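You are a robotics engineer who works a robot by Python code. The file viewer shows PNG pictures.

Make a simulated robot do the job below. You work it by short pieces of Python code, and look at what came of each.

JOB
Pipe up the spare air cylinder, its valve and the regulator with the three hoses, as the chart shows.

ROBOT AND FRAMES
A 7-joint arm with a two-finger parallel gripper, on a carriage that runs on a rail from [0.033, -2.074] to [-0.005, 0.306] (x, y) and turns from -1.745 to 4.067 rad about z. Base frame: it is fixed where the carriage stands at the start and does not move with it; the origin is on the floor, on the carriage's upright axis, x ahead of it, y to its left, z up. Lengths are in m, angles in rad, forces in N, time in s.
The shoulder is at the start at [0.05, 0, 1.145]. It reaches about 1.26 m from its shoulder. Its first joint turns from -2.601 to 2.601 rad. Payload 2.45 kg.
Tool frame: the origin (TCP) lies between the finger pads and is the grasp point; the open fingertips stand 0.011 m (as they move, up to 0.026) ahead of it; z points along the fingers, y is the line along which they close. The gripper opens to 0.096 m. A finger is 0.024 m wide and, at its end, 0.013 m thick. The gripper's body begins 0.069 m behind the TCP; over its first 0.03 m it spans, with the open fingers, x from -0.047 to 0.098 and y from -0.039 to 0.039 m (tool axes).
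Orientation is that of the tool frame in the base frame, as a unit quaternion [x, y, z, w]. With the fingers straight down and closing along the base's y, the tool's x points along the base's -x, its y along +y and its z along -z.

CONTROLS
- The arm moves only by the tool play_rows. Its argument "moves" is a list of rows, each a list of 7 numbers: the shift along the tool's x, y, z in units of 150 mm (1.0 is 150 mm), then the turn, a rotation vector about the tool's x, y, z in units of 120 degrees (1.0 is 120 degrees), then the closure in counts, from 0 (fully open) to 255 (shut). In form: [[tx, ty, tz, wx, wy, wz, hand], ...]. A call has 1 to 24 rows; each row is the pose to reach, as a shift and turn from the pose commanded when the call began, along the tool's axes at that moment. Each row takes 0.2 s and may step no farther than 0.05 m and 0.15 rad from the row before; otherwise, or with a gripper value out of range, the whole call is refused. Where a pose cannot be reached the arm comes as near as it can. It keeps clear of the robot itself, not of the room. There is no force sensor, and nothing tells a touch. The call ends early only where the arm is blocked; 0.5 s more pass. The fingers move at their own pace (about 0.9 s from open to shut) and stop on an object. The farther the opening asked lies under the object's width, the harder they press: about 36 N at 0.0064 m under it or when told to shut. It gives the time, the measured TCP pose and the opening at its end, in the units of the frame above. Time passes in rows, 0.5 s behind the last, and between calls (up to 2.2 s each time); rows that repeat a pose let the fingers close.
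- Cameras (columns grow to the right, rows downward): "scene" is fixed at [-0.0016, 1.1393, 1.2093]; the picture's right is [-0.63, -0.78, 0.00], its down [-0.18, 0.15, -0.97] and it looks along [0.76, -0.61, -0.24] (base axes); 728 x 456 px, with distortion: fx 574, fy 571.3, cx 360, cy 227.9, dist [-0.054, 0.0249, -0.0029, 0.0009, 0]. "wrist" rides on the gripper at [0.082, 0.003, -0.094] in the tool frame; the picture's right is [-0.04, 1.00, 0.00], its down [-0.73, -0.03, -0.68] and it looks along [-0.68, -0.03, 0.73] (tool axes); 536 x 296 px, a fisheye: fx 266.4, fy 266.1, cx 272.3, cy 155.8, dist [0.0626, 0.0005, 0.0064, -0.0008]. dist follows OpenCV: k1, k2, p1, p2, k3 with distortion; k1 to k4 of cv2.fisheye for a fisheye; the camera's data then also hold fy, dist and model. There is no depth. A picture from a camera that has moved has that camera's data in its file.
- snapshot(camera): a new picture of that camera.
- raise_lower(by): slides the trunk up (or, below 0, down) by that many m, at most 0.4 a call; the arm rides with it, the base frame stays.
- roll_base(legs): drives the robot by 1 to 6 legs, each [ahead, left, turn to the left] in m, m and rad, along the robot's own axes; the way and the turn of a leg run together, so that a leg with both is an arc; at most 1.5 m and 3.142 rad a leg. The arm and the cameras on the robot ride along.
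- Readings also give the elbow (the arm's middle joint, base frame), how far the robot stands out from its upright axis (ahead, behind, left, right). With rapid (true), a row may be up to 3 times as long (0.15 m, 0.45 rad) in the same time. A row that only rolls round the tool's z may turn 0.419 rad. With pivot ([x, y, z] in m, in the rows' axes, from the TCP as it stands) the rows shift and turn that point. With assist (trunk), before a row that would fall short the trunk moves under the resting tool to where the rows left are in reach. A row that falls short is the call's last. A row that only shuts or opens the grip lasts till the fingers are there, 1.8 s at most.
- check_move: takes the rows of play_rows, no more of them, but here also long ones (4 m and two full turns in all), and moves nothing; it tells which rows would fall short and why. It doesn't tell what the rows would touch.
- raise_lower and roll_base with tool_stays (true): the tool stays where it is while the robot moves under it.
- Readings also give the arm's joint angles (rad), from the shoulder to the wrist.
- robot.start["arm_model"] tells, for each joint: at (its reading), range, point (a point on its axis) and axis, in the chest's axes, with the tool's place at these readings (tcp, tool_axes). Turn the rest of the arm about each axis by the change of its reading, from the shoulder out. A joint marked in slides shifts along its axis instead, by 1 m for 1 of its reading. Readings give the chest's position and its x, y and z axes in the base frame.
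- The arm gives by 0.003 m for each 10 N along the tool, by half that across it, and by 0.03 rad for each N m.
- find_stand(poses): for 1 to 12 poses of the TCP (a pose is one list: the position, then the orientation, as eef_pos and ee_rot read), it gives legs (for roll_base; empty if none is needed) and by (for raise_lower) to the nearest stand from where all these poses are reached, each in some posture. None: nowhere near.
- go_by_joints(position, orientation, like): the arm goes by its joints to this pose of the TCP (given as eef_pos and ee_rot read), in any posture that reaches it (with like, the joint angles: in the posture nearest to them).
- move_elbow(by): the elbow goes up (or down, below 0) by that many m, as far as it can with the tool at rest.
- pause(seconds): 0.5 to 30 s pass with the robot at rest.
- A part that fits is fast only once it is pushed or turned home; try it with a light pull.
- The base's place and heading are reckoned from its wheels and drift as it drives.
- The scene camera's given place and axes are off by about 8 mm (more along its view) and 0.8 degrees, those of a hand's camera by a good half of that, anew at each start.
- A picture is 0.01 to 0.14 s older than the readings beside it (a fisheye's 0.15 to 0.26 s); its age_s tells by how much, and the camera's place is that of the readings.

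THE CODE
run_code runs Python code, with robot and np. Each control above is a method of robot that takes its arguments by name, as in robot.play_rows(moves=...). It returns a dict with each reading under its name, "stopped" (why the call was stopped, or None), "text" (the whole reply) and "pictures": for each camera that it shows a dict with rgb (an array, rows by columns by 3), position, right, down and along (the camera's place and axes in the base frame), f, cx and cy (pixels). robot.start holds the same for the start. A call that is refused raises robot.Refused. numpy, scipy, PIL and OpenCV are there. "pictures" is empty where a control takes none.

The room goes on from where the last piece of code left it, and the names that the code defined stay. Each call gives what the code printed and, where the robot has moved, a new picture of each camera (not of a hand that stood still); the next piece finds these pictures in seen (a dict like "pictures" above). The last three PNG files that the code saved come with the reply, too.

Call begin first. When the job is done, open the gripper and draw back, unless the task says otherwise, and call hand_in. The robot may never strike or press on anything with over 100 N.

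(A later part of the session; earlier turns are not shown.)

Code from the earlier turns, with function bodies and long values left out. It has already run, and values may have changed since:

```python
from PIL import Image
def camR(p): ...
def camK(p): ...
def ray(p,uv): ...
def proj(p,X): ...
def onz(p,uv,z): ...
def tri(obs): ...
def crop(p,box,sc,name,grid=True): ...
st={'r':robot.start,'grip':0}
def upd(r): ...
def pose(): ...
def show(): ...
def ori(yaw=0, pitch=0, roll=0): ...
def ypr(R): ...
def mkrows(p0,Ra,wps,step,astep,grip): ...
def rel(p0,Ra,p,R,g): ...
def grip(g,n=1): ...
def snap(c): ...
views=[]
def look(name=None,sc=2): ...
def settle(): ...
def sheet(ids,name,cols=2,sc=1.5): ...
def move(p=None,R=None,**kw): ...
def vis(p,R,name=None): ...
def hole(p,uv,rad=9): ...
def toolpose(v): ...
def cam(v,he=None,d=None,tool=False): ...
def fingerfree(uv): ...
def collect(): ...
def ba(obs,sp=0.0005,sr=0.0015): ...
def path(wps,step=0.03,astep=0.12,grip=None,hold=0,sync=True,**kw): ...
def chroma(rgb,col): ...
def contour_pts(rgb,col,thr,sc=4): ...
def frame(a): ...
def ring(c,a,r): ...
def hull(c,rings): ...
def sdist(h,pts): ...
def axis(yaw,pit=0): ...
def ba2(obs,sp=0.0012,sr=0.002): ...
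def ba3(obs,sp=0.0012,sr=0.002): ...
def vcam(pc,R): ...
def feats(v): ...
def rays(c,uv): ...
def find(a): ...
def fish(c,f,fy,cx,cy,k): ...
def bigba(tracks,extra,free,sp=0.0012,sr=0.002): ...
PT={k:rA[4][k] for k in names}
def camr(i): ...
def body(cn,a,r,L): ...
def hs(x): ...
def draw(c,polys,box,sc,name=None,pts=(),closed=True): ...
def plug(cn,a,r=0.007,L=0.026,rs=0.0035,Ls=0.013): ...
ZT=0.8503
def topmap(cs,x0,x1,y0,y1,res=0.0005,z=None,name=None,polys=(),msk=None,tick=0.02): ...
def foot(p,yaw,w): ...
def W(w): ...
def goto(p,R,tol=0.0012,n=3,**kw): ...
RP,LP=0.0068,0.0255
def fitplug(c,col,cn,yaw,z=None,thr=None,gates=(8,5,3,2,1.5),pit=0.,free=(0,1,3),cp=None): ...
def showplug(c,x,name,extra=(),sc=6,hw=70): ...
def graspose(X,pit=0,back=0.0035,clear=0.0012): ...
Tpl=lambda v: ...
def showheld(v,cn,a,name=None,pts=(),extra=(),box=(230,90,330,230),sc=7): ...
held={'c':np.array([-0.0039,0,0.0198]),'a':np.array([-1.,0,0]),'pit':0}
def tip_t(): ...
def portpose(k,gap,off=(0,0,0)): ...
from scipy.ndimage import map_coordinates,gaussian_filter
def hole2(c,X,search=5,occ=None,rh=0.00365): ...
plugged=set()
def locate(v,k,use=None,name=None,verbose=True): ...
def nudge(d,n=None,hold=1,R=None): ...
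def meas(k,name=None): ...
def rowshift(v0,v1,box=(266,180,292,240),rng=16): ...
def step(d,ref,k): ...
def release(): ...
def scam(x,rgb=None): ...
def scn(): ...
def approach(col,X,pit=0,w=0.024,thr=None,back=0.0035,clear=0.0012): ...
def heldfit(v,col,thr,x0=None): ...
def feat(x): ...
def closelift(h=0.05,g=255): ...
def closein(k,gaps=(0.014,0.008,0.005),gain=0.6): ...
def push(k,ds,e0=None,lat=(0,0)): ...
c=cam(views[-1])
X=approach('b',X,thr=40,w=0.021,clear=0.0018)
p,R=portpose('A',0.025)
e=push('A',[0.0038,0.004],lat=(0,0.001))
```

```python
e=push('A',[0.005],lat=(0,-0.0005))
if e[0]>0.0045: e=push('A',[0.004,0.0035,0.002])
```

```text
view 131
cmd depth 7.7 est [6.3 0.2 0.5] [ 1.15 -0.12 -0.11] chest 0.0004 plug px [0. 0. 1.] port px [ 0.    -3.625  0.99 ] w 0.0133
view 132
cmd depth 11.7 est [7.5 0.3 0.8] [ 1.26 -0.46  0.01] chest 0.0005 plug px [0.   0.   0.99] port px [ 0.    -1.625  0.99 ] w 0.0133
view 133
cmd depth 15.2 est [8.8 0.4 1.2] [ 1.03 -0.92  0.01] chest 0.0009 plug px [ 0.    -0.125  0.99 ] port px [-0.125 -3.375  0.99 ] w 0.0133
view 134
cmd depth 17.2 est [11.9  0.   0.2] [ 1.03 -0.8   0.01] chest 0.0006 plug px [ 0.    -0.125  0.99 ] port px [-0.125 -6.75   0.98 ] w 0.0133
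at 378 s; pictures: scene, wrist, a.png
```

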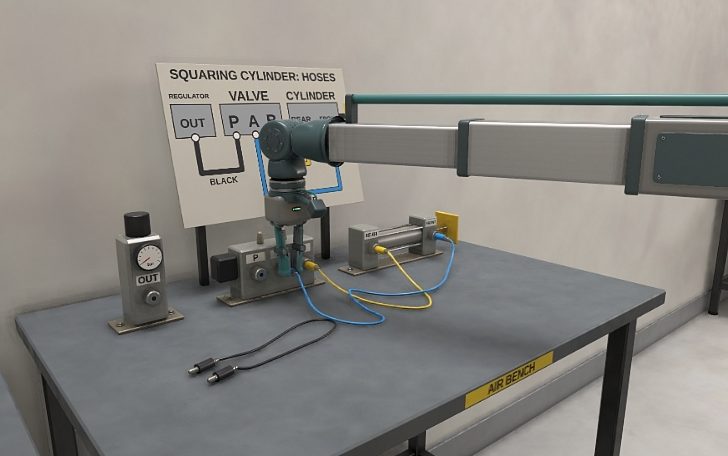

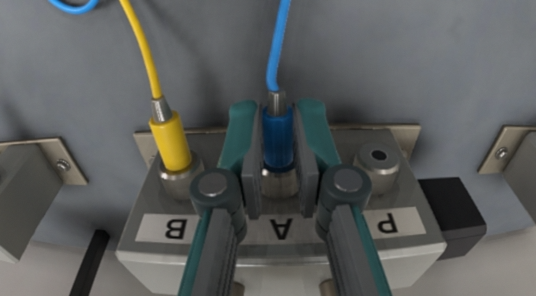

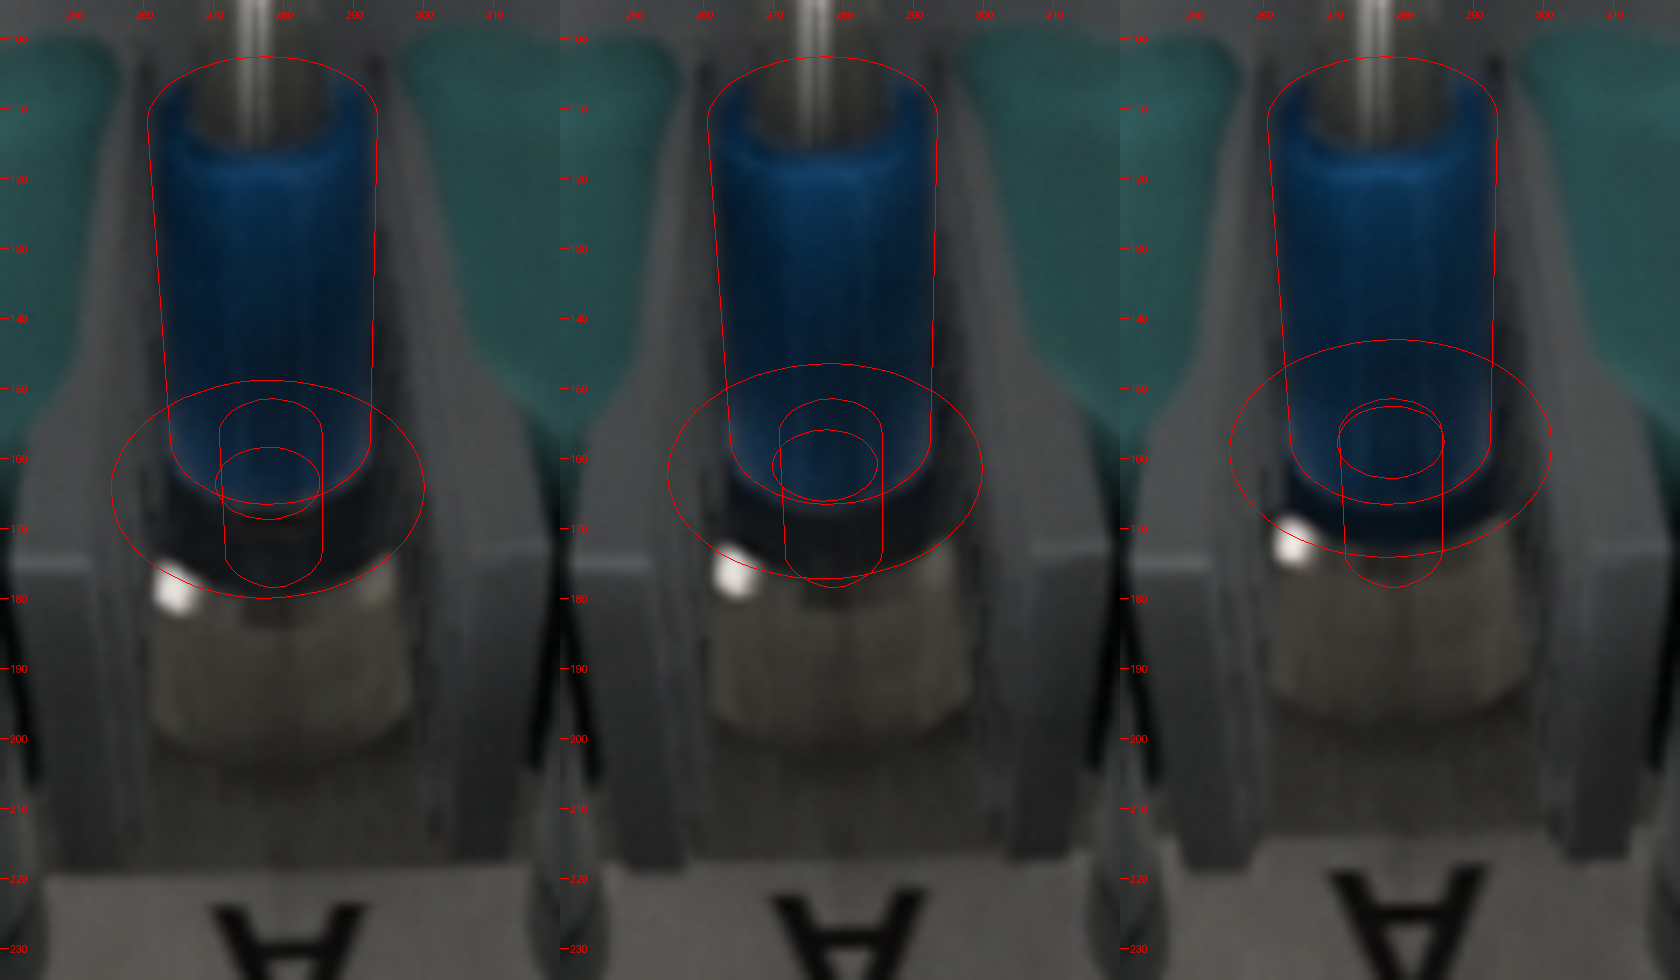

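```python
e=push('A',[0.0018,0.0012,-0.0075,-0.003,0.0035])
```

```text
view 135
cmd depth 19.0 est [12.7 -0.1  0.4] [ 1.15 -0.8   0.12] chest 0.0009 plug px [0.    0.125 1.   ] port px [ 0.    -1.125  1.   ] w 0.0133
view 136
cmd depth 20.2 est [12.7 -0.1  0.5] [ 1.03 -0.8  -0.11] chest 0.0011 plug px [0.    0.125 0.99 ] port px [-0.125 -1.125  1.   ] w 0.0133
view 137
cmd depth 12.7 est [12.8 -0.1  0.4] [ 1.03 -0.    0.  ] chest -0.0004 plug px [0.    0.125 0.99 ] port px [ 0. -1.  1.] w 0.0133
view 138
cmd depth 9.7 est [13.   0.1  0.1] [ 0.92  0.46 -0.  ] chest -0.0008 plug px [0.   0.25 0.99] port px [ 0. -1.  1.] w 0.0133
view 139
cmd depth 13.2 est [13.4  0.3 -0.1] [ 1.03  0.11 -0.  ] chest -0.0001 plug px [0.   0.25 0.99] port px [ 0. -1.  1.] w 0.0133
at 385 s; pictures: scene, wrist, a.png
```

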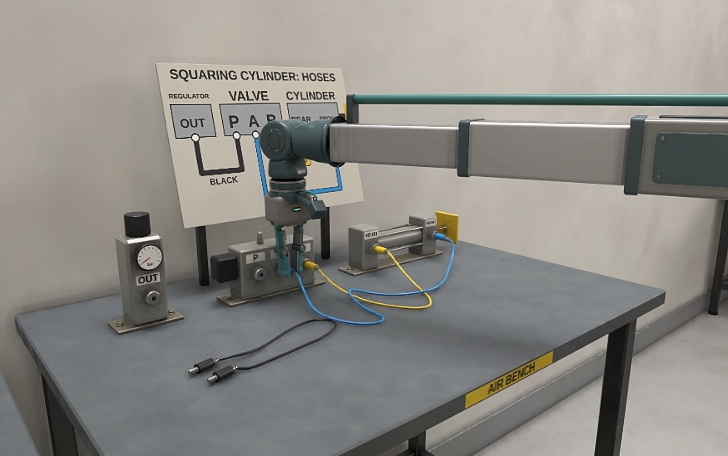

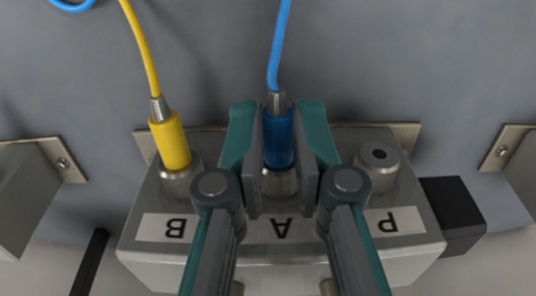

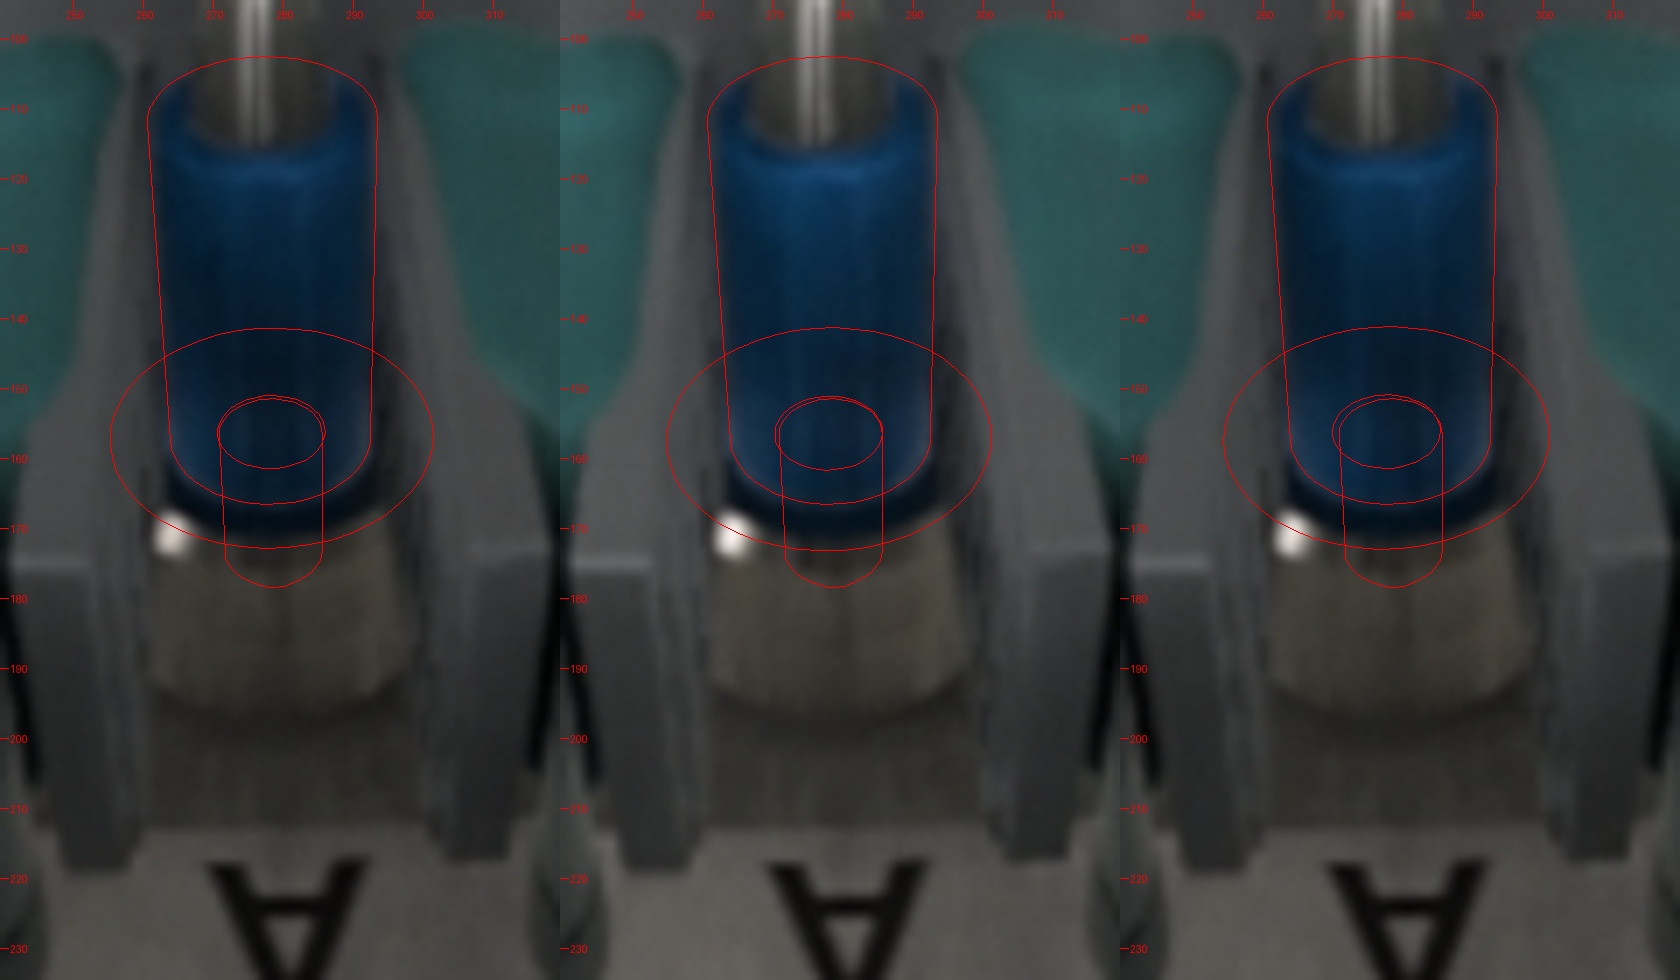

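```python
release();plugged.add('A');grip(W(0.06))
S=scn();k1=onz(S,(204.5,364.5),ZT+.007);k2=onz(S,(224,373),ZT+.007);print(k1,k2)
path([([0.74,0.72,0.99],ori(40))]);vis([k1[0]-0.01,k1[1]-0.008,0.91],ori(100),'a.png');show()
c=cam(views[-1])
# regulator profile: project vertical line markers
pts=[];pl=[]
for dx in (0.006,0.018):
    pl.append(proj(S,[PT['OUT']+[dx,0,z] for z in (0,0.13)]))
draw(S,pl,(100,195,200,340),7,'b.png',proj(S,[PT['OUT']+[dx,0,z] for dx in (0.006,0.018,0.04) for z in np.arange(0,0.131,0.01)]))
```

```text
[0.6754 0.8563 0.8573] [0.6355 0.8467 0.8573]
[0.6654 0.8483 0.91  ] [100.  -0.   0.] err [-0.73  2.58 -1.4   0.24  0.1  -0.02]
view 140
t 394.8 p [0.6645 0.851  0.9086] ypr [99.98  0.32 -0.03] w 0.0595 q [-0.744, 1.548, 0.19, 0.19, 0.003, -1.546, -1.002]
at 395 s; pictures: scene, wrist, a.png, b.png
```

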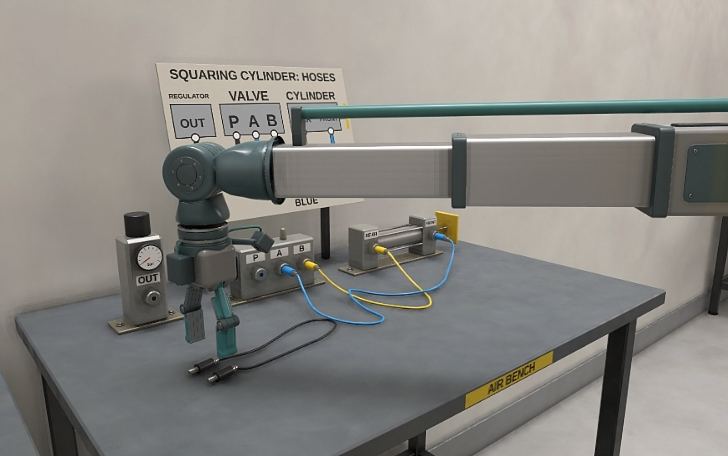

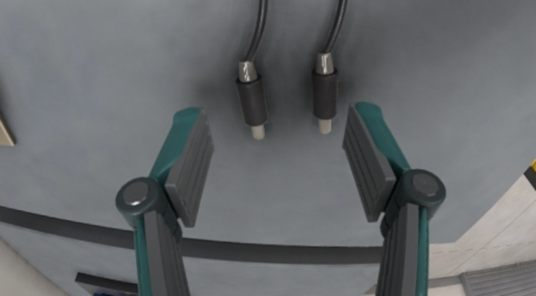

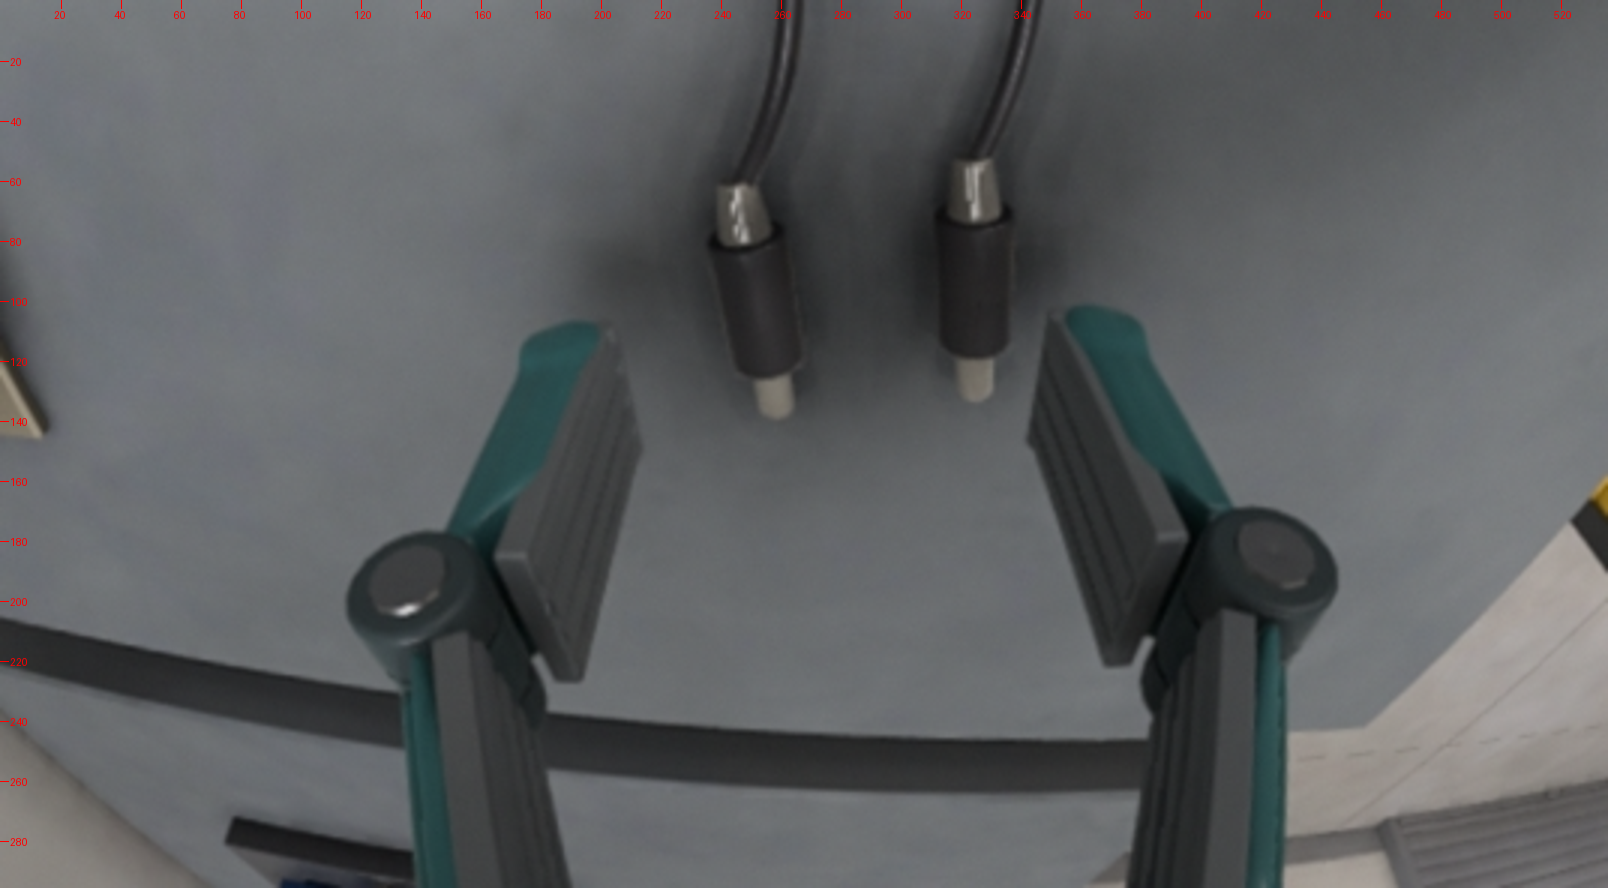

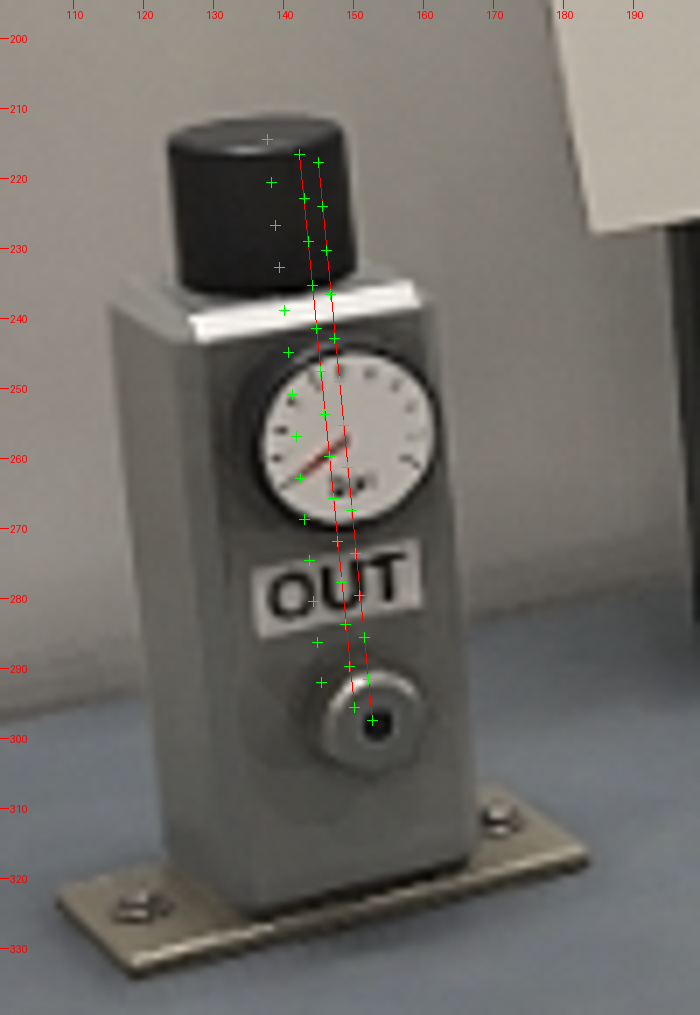

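```python
from scipy.optimize import minimize
fitplug_col=fitplug
def edgescore(c,g,cn,a):
    b,s_=plug(cn,a,RP,LP);hb=hull(c,b);hs_=hull(c,s_);hf=hull(c,[ring(cn-a*LP/2,a,0.0045),ring(cn-a*(LP/2+0.009),a,0.0032)]);tot=0
    for h,others,sg in((hb,[hs_,hf],1),(hs_,[hb],-1)):
        V=h.points[h.vertices];V=np.vstack([V,V[:1]]);L=np.r_[0,np.cumsum(np.linalg.norm(np.diff(V,axis=0),axis=1))];t=np.linspace(0,L[-1],120,endpoint=False)
        P=np.c_[np.interp(t,L,V[:,0]),np.interp(t,L,V[:,1])];N=h.equations[(P@h.equations[:,:2].T+h.equations[:,2]).argmax(1),:2]
        w=np.clip(np.min([sdist(o,P) for o in others],0)/2,0,1)
        d=map_coordinates(g,(P+N*0.9)[:,::-1].T,order=1)-map_coordinates(g,(P-N*0.9)[:,::-1].T,order=1)
        tot+=(np.tanh(np.abs(d)*3)*w).sum()*L[-1]/120*(1.5 if sg<0 else 1)
    return tot
def fitplug(c,col,cn,yaw,**kw):
    if col!='k': return fitplug_col(c,col,cn,yaw,**kw)
    g=np.log(gaussian_filter(c['rgb'].astype(float).mean(2),0.5)+8);z=ZT+0.007
    f=lambda q:-edgescore(c,g,np.array([cn[0]+q[0]*1e-3,cn[1]+q[1]*1e-3,z]),axis(np.radians(yaw+q[2])))
    best=min([(a,b,0) for a in np.arange(-3,3.1,.6) for b in np.arange(-3,3.1,.6)],key=f)
    o=minimize(f,best,method='Nelder-Mead',options=dict(initial_simplex=np.array(best)+np.array([[0,0,0],[.4,0,0],[0,.4,0],[0,0,2]]),xatol=.02,fatol=.01))
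    x=np.r_[cn[0]+o.x[0]*1e-3,cn[1]+o.x[1]*1e-3,z,np.radians(yaw+o.x[2]),0];print('fit',x[:3],np.degrees(x[3]),-o.fun);return x
def byhand(c,rear,tip):
    a=onz(c,rear,ZT+.007);b=onz(c,tip,ZT+.007);d=(b-a)/np.linalg.norm(b-a);print(np.linalg.norm(b-a));return b-d*0.0262,np.degrees(np.arctan2(d[1],d[0]))
cn,yw=byhand(c,(245,60),(258,137));X=fitplug(c,'k',cn,yw);cn,yw=byhand(c,(324,52),(324.5,131));XK2=fitplug(c,'k',cn,yw)
Image.fromarray(np.hstack([showplug(c,X,None,hw=50),showplug(c,XK2,None,hw=50)])).save('a.png')
```

```text
0.04870540857679628
fit [0.6758 0.8554 0.8573] 103.80393697476 79.87300961569825
0.048830658145414985
fit [0.6384 0.8461 0.8573] 104.76243149433527 82.39537146417221
at 395 s; pictures: a.png
```

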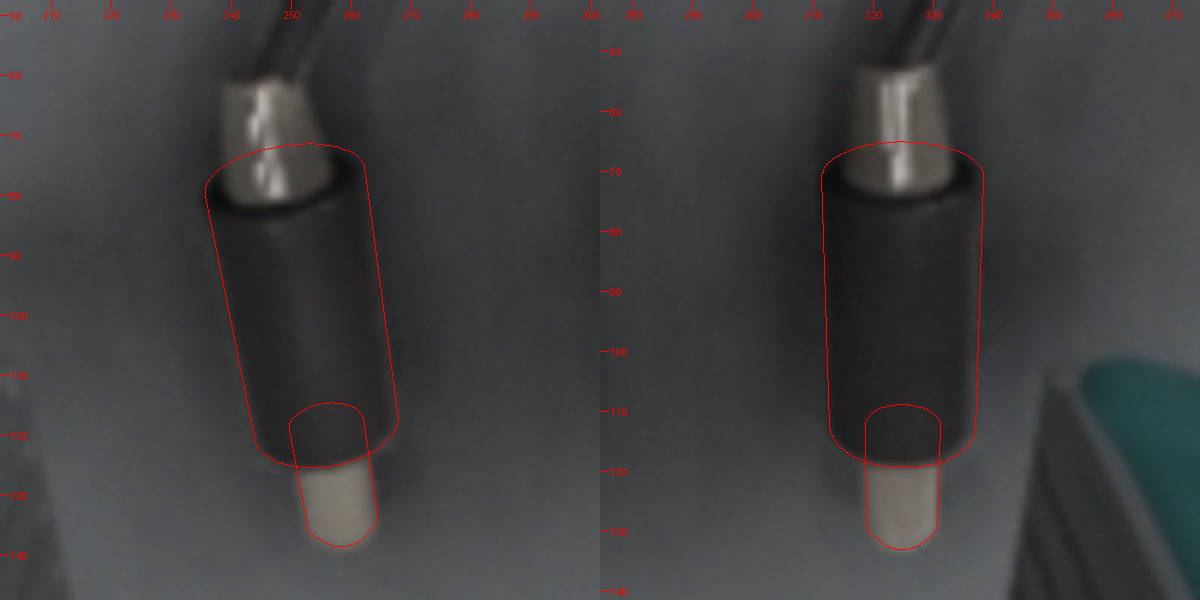

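```python
X=approach('k',X,w=0.021,clear=0.0018)
closelift()
```

```text
view 141
fit [0.6756 0.856  0.8573] 104.23659307465141 96.11094878477462
t 398.3 p [0.6776 0.8525 0.8959] ypr [103.65  -0.18  -0.14] w 0.0214 q [-0.737, 1.532, 0.195, 0.195, -0.005, -1.532, -1.073]
view 142
t 400.3 p [0.6771 0.8531 0.8776] ypr [104.54  -0.14   0.18] w 0.0214 q [-0.737, 1.511, 0.197, 0.197, 0.0, -1.515, -1.087]
fit [0.6764 0.8553 0.8573] 104.11947642933148 112.62960283874577
in tool [-0.0022 -0.      0.0202] [-1.     -0.0071 -0.0019]
t 401.9 p [0.6769 0.8524 0.877 ] ypr [104.54  -0.14   0.18] w 0.0137 q [-0.737, 1.51, 0.197, 0.197, 0.0, -1.513, -1.087]
view 143
t 403.5 p [0.6754 0.8534 0.8852] ypr [104.06   0.14  -0.18] w 0.0137 q [-0.738, 1.52, 0.195, 0.195, 0.002, -1.515, -1.079]
view 144
t 405.7 p [0.6752 0.8528 0.9266] ypr [103.9   -0.07   0.09] w 0.0137 q [-0.74, 1.569, 0.195, 0.195, 0.0, -1.571, -1.077]
view 145
at 406 s; pictures: scene, wrist, a.png, b.png
```

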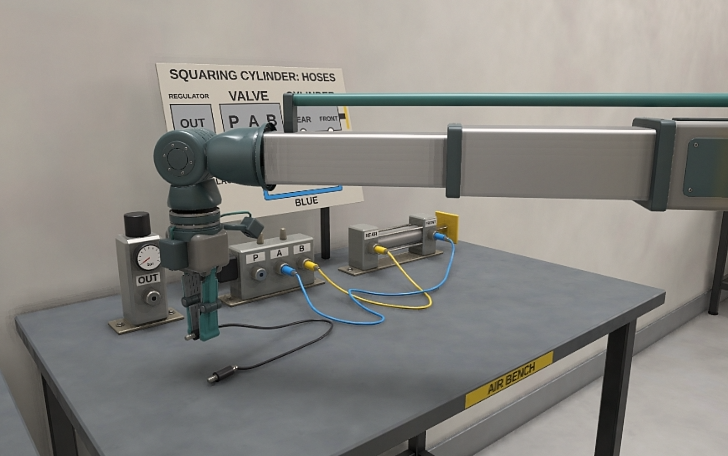

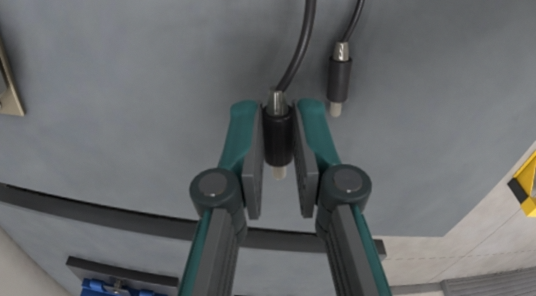

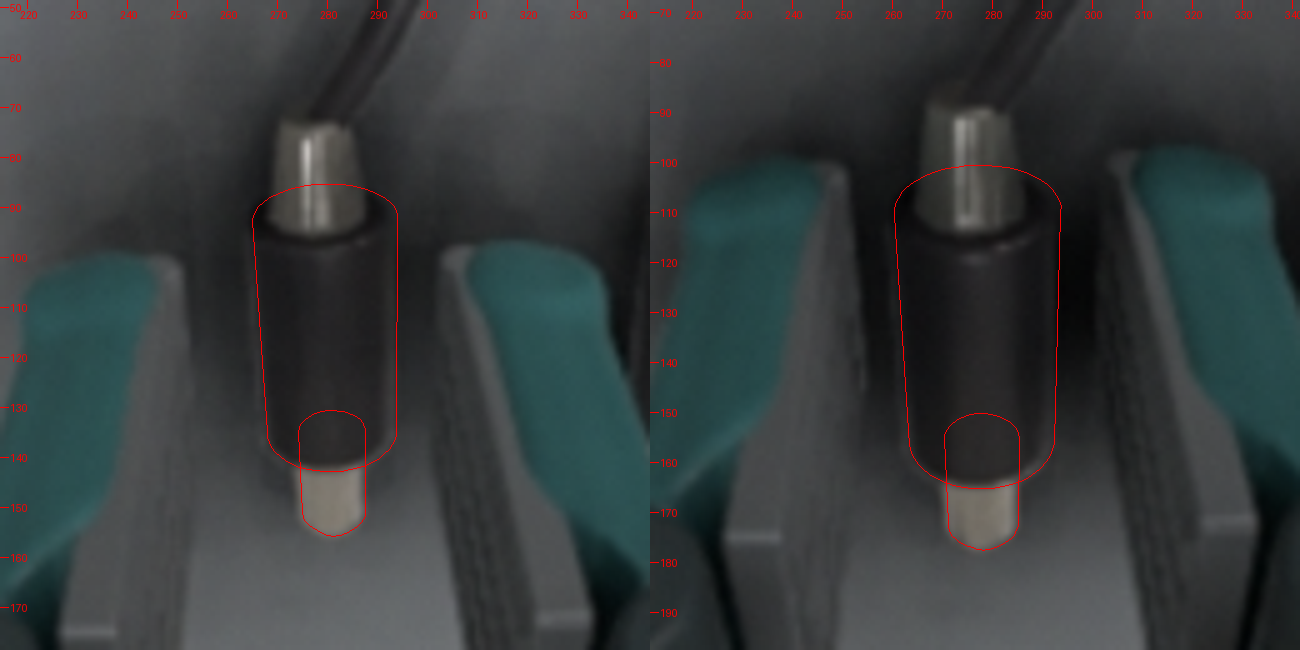

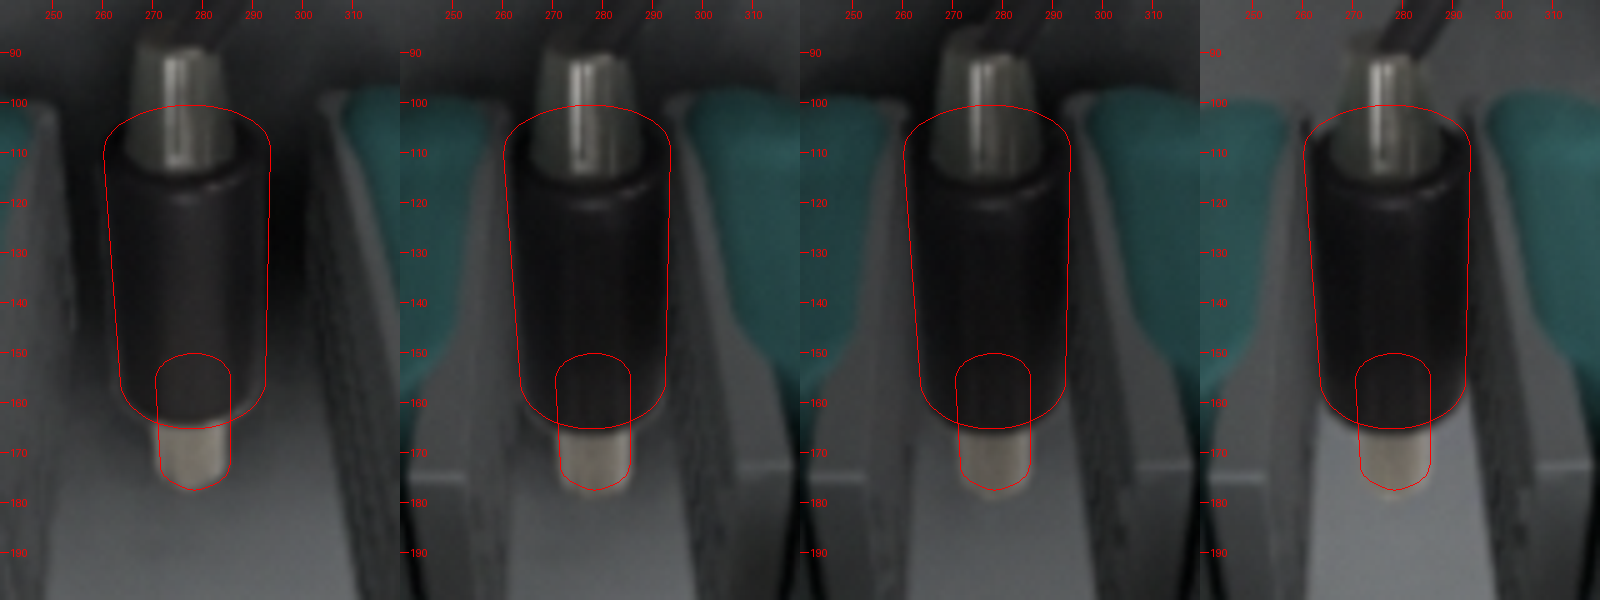

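```python
held['c']=np.array([-0.0027,0,0.0199]);held['a']=np.array([-1.,0,0])
p,R=portpose('P',0.025)
path([([0.72,0.81,0.97],ori(65)),([0.765,0.72,0.96],ori(15)),(p+[-0.02,0,0.005],R)],step=0.015,astep=0.1)
goto(p,R);e=closein('P');show()
```

```text
view 146
P tip-port (along,left,up) mm [-24.56  -0.23   0.26] axis yaw,pit [0.02 0.12] corr [ 0.3 -0.6  0.4 -0.1 -0.2 -0.2] [('P', np.float64(0.9))] res 0.1
view 147
P tip-port (along,left,up) mm [-13.42  -0.73  -0.5 ] axis yaw,pit [0.01 0.12] corr [-0.3 -0.4 -0.3 -0.1  0.1 -0.1] [('P', np.float64(0.89))] res 0.1
view 148
P tip-port (along,left,up) mm [-9.03 -0.94 -0.86] axis yaw,pit [0.02 0.13] corr [ 0.1  0.1  0.1  0.  -0.   0. ] [('P', np.float64(0.88))] res 0.0
view 149
P tip-port (along,left,up) mm [-3.58  0.16  0.22] axis yaw,pit [0.04 0.13] corr [-0.2 -0.1 -0.2 -0.   0.1 -0. ] [('P', np.float64(0.91))] res 0.0
t 416.4 p [0.8235 0.6641 0.925 ] ypr [1.03 0.12 0.11] w 0.0137 q [-0.457, 1.566, 0.202, 0.202, 0.0, -1.564, 0.438]
at 416 s; pictures: scene, wrist, a.png
```

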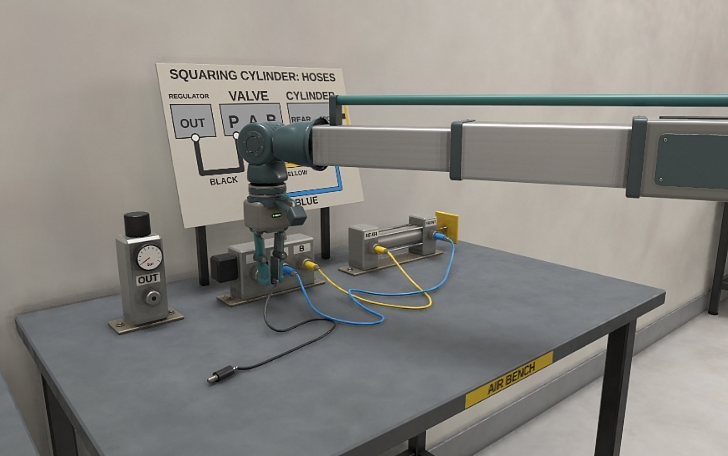

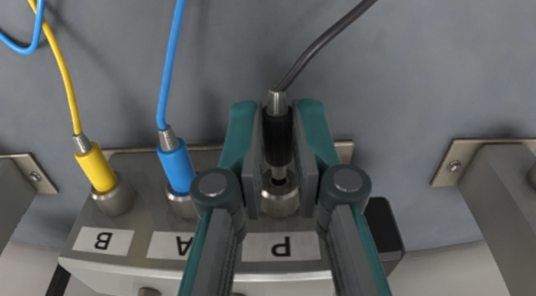

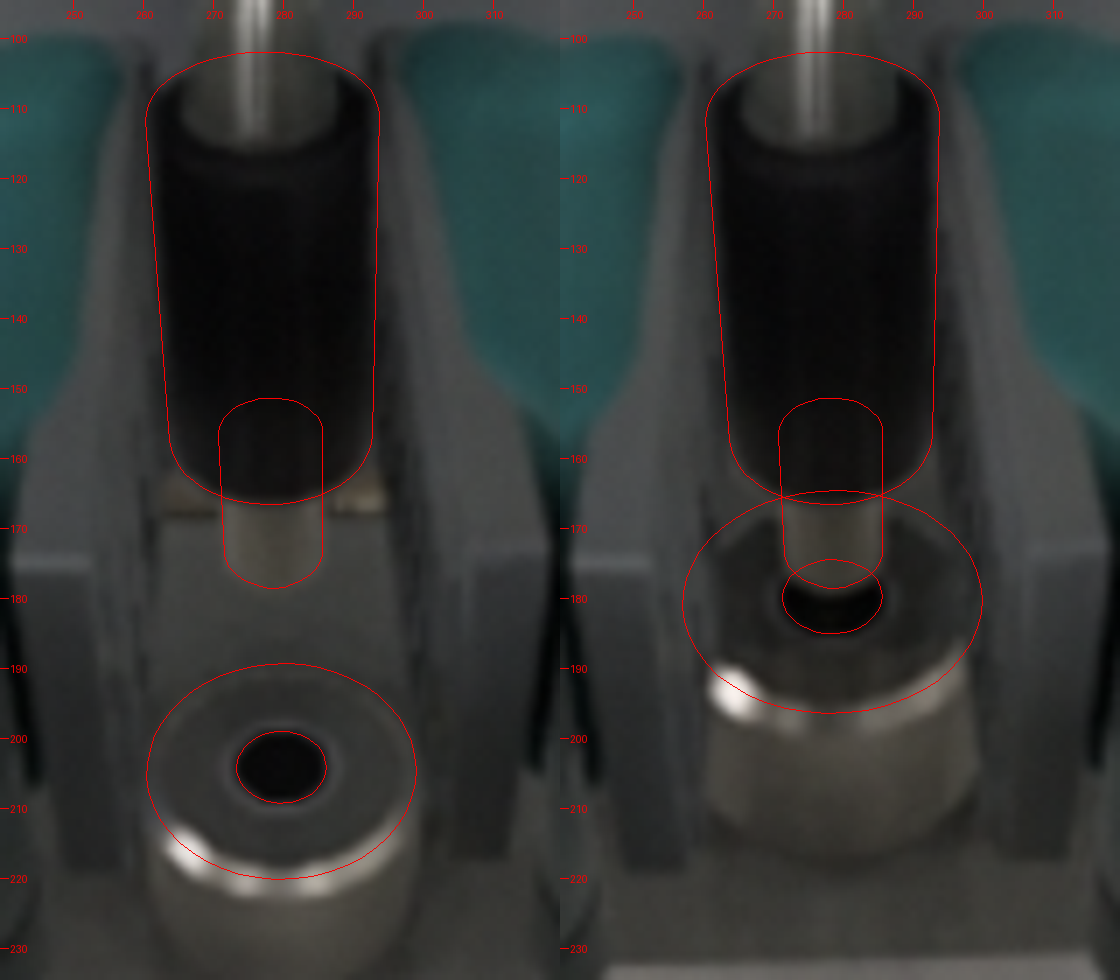

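```python
st['cmd']=e[0];e=push('P',[0.0065,0.004])
if e[0]>0.004: e=push('P',[0.0045,0.0035,0.002])
```

```text
view 150
cmd depth 2.9 est [ 2.4 -0.1  0. ] [ 0.92  0.11 -0.  ] chest 0.0003 plug px [0. 0. 1.] port px [ 0.375 -6.875  0.93 ] w 0.0137
view 151
cmd depth 6.9 est [ 5.7 -0.6  0.2] [0.92 0.   0.11] chest 0.0002 plug px [0.125 0.    1.   ] port px [  0.5   -11.125   0.88 ] w 0.0137
view 152
cmd depth 11.4 est [ 7.7 -0.4  0.1] [ 0.8  -0.23 -0.11] chest 0.0005 plug px [0. 0. 1.] port px [ 0.   -1.25  0.99] w 0.0137
view 153
cmd depth 14.9 est [ 8.3  0.4 -0.4] [ 1.03 -0.57 -0.11] chest 0.0009 plug px [0. 0. 1.] port px [ 0.   -3.25  0.99] w 0.0137
view 154
cmd depth 16.9 est [12.8 -0.2 -0. ] [ 0.92 -0.46 -0.23] chest 0.0007 plug px [0. 0. 1.] port px [-0.125 -7.625  0.98 ] w 0.0137
at 424 s; pictures: scene, wrist, a.png
```

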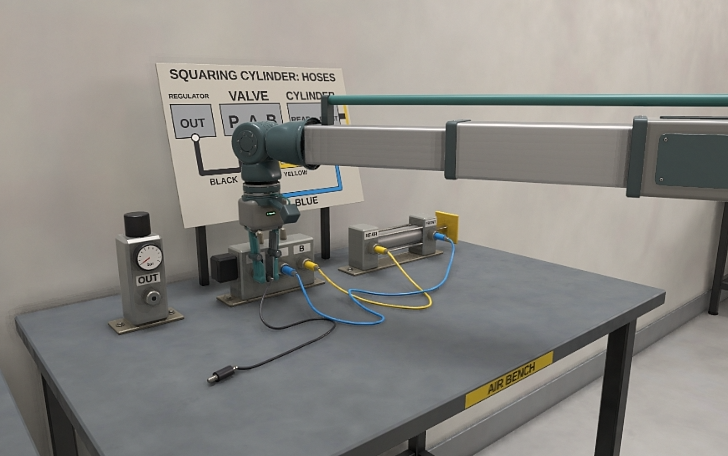

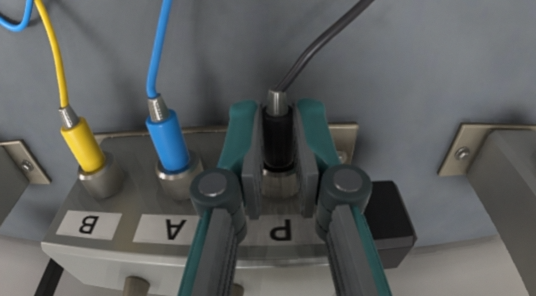

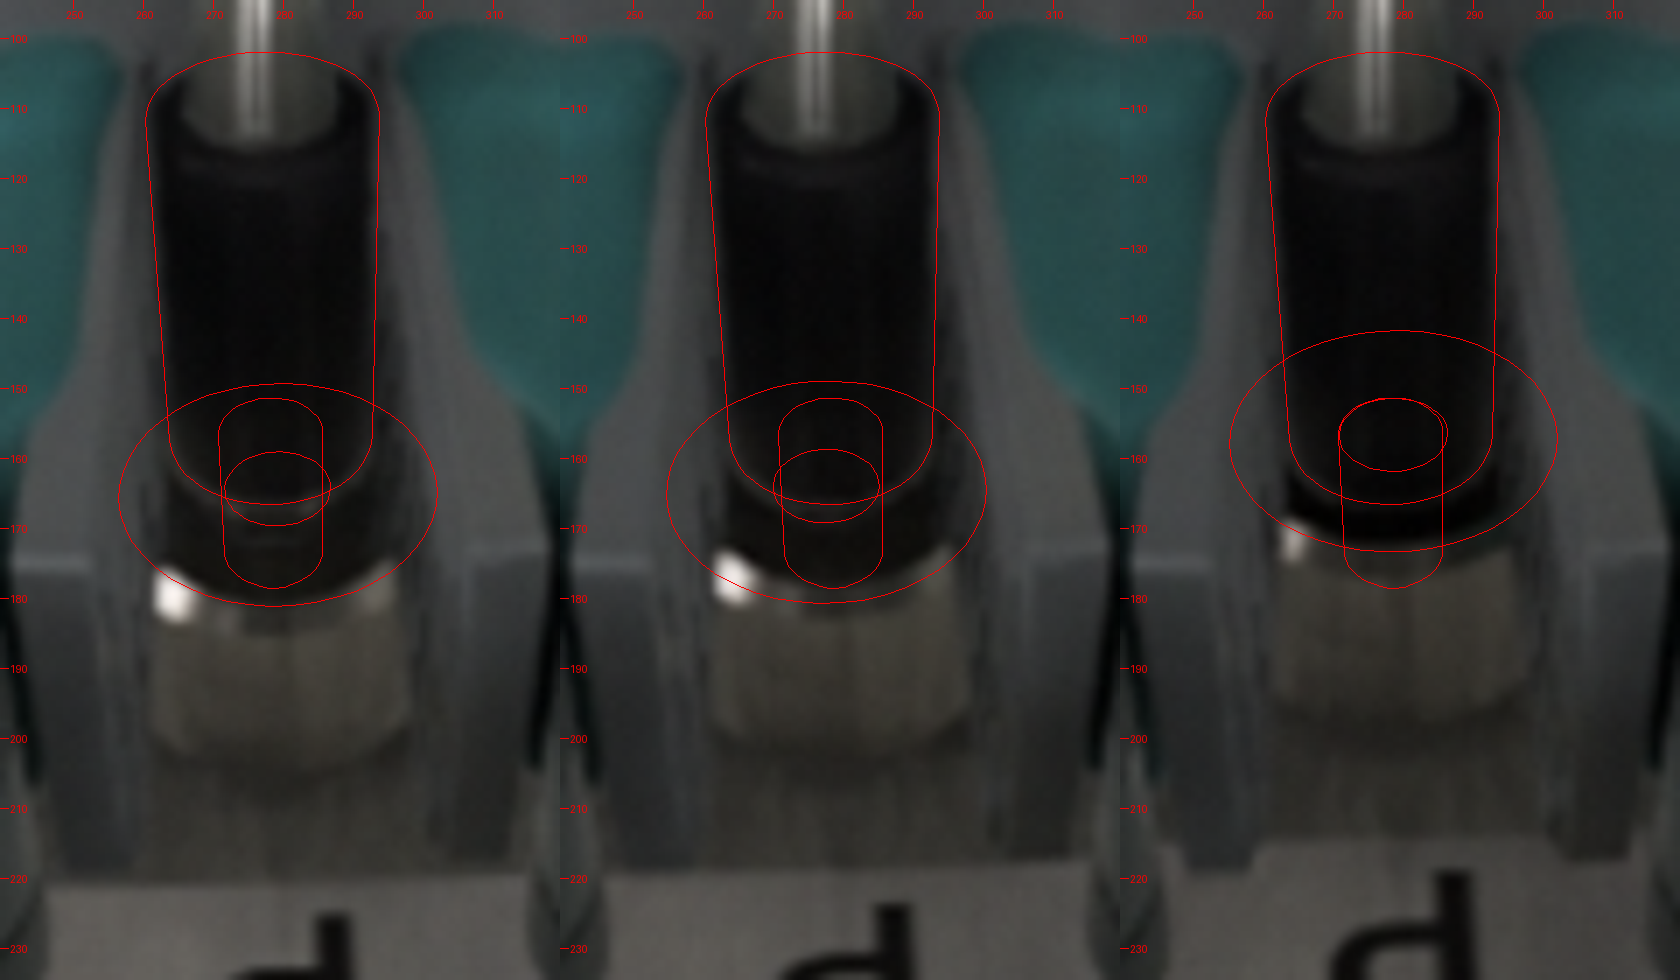

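```python
e=push('P',[0.0018,0.0012,-0.007,-0.0033,0.0035])
```

```text
view 155
cmd depth 18.7 est [13.1 -0.2 -0. ] [ 0.92 -0.46 -0.23] chest 0.0007 plug px [0. 0. 1.] port px [ 0.  -0.5  1. ] w 0.0137
view 156
cmd depth 19.9 est [12.6 -0.4 -0.3] [ 1.03 -0.57 -0.11] chest 0.001 plug px [0. 0. 1.] port px [ 0.125 -0.5    0.99 ] w 0.0137
view 157
cmd depth 12.9 est [13.1 -0.1  0.5] [ 0.8  -0.12 -0.11] chest 0.0003 plug px [0. 0. 1.] port px [ 0.125 -0.375  1.   ] w 0.0137
view 158
cmd depth 9.6 est [13.2  0.3  0.3] [ 1.03  0.34 -0.  ] chest -0.0004 plug px [0. 0. 1.] port px [ 0.25  -0.125  1.   ] w 0.0137
view 159
cmd depth 13.1 est [13.2 -0.2  0.4] [ 0.69  0.23 -0.12] chest 0.0002 plug px [0. 0. 1.] port px [ 0.125 -0.125  1.   ] w 0.0137
at 430 s; pictures: scene, wrist, a.png
```

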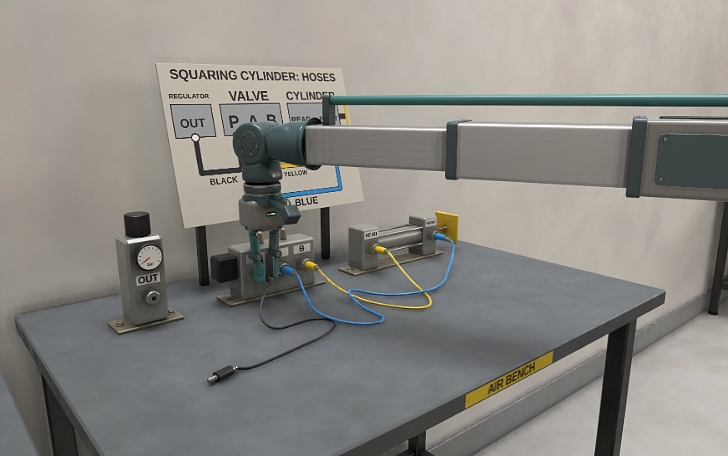

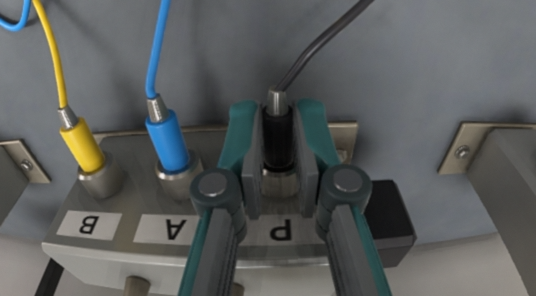

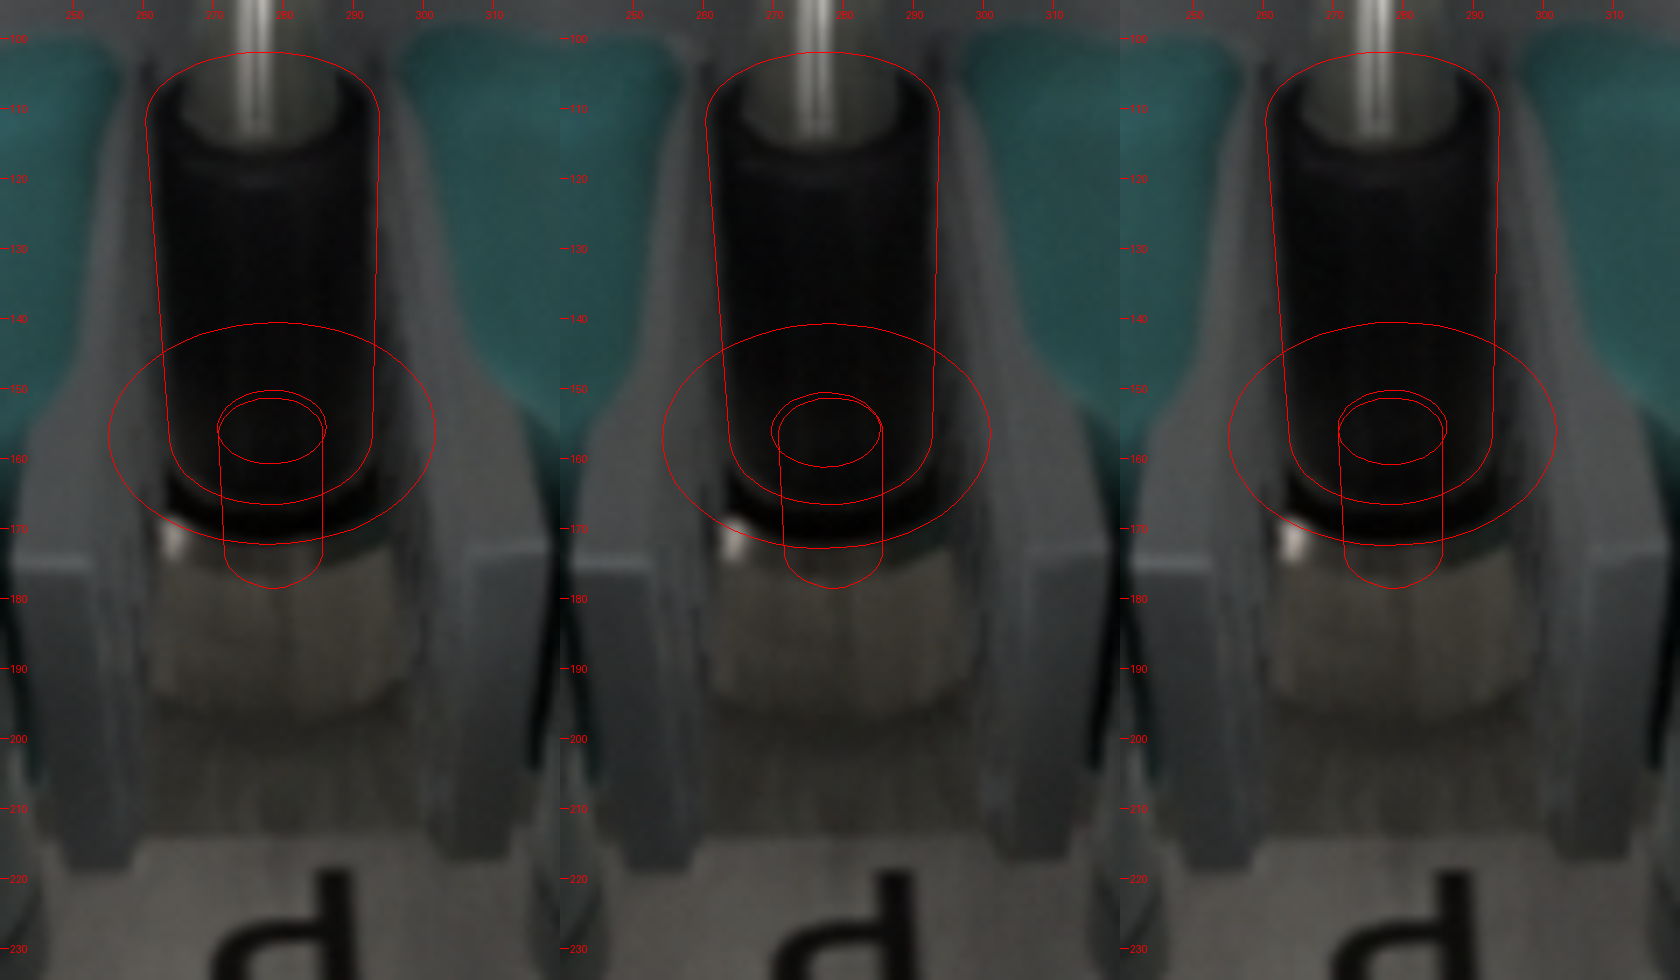

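```python
release();plugged.add('P');grip(W(0.06))
def onx(c,uv,x):
    o,d=ray(c,uv);return o+d*(x-o[0])/d[0]
c8=camr(8);print([ (onx(c8,uv,0.871)-PT['OUT']).round(4) for uv in [(243,240),(323,240),(243,290),(327,290)]])
print(tri([(camr(1),(354.5,219)),(camr(2),(366.5,227))]),tri([(camr(1),(398,219)),(camr(2),(407.5,224))]))
path([([0.73,0.74,0.99],ori(40))]);vis([XK2[0]+0.002,XK2[1]-0.006,0.91],ori(104),'a.png');c=cam(views[-1])
X=fitplug(c,'k',XK2[:2],104.7);showplug(c,X,'b.png',hw=50)
```

```text
[array([ 0.0198, -0.0282,  0.0347]), array([0.0198, 0.029 , 0.0362]), array([ 0.0198, -0.0278,  0.07  ]), array([0.0198, 0.0295, 0.0717])]
(array([0.8651, 0.6901, 0.9362]), [array([ 1.8, -0.5]), array([-2. ,  0.4])]) (array([0.8747, 0.7284, 0.9364]), [array([-0.3,  0.1]), array([ 0.3, -0.1])])
[0.6404 0.8401 0.91  ] [104.  -0.   0.] err [ 1.21 -1.06  2.   -0.07 -0.09 -0.03]
view 160
fit [0.6386 0.8463 0.8573] 104.49910041275047 77.08302701228006
at 439 s; pictures: scene, wrist, a.png, b.png
```

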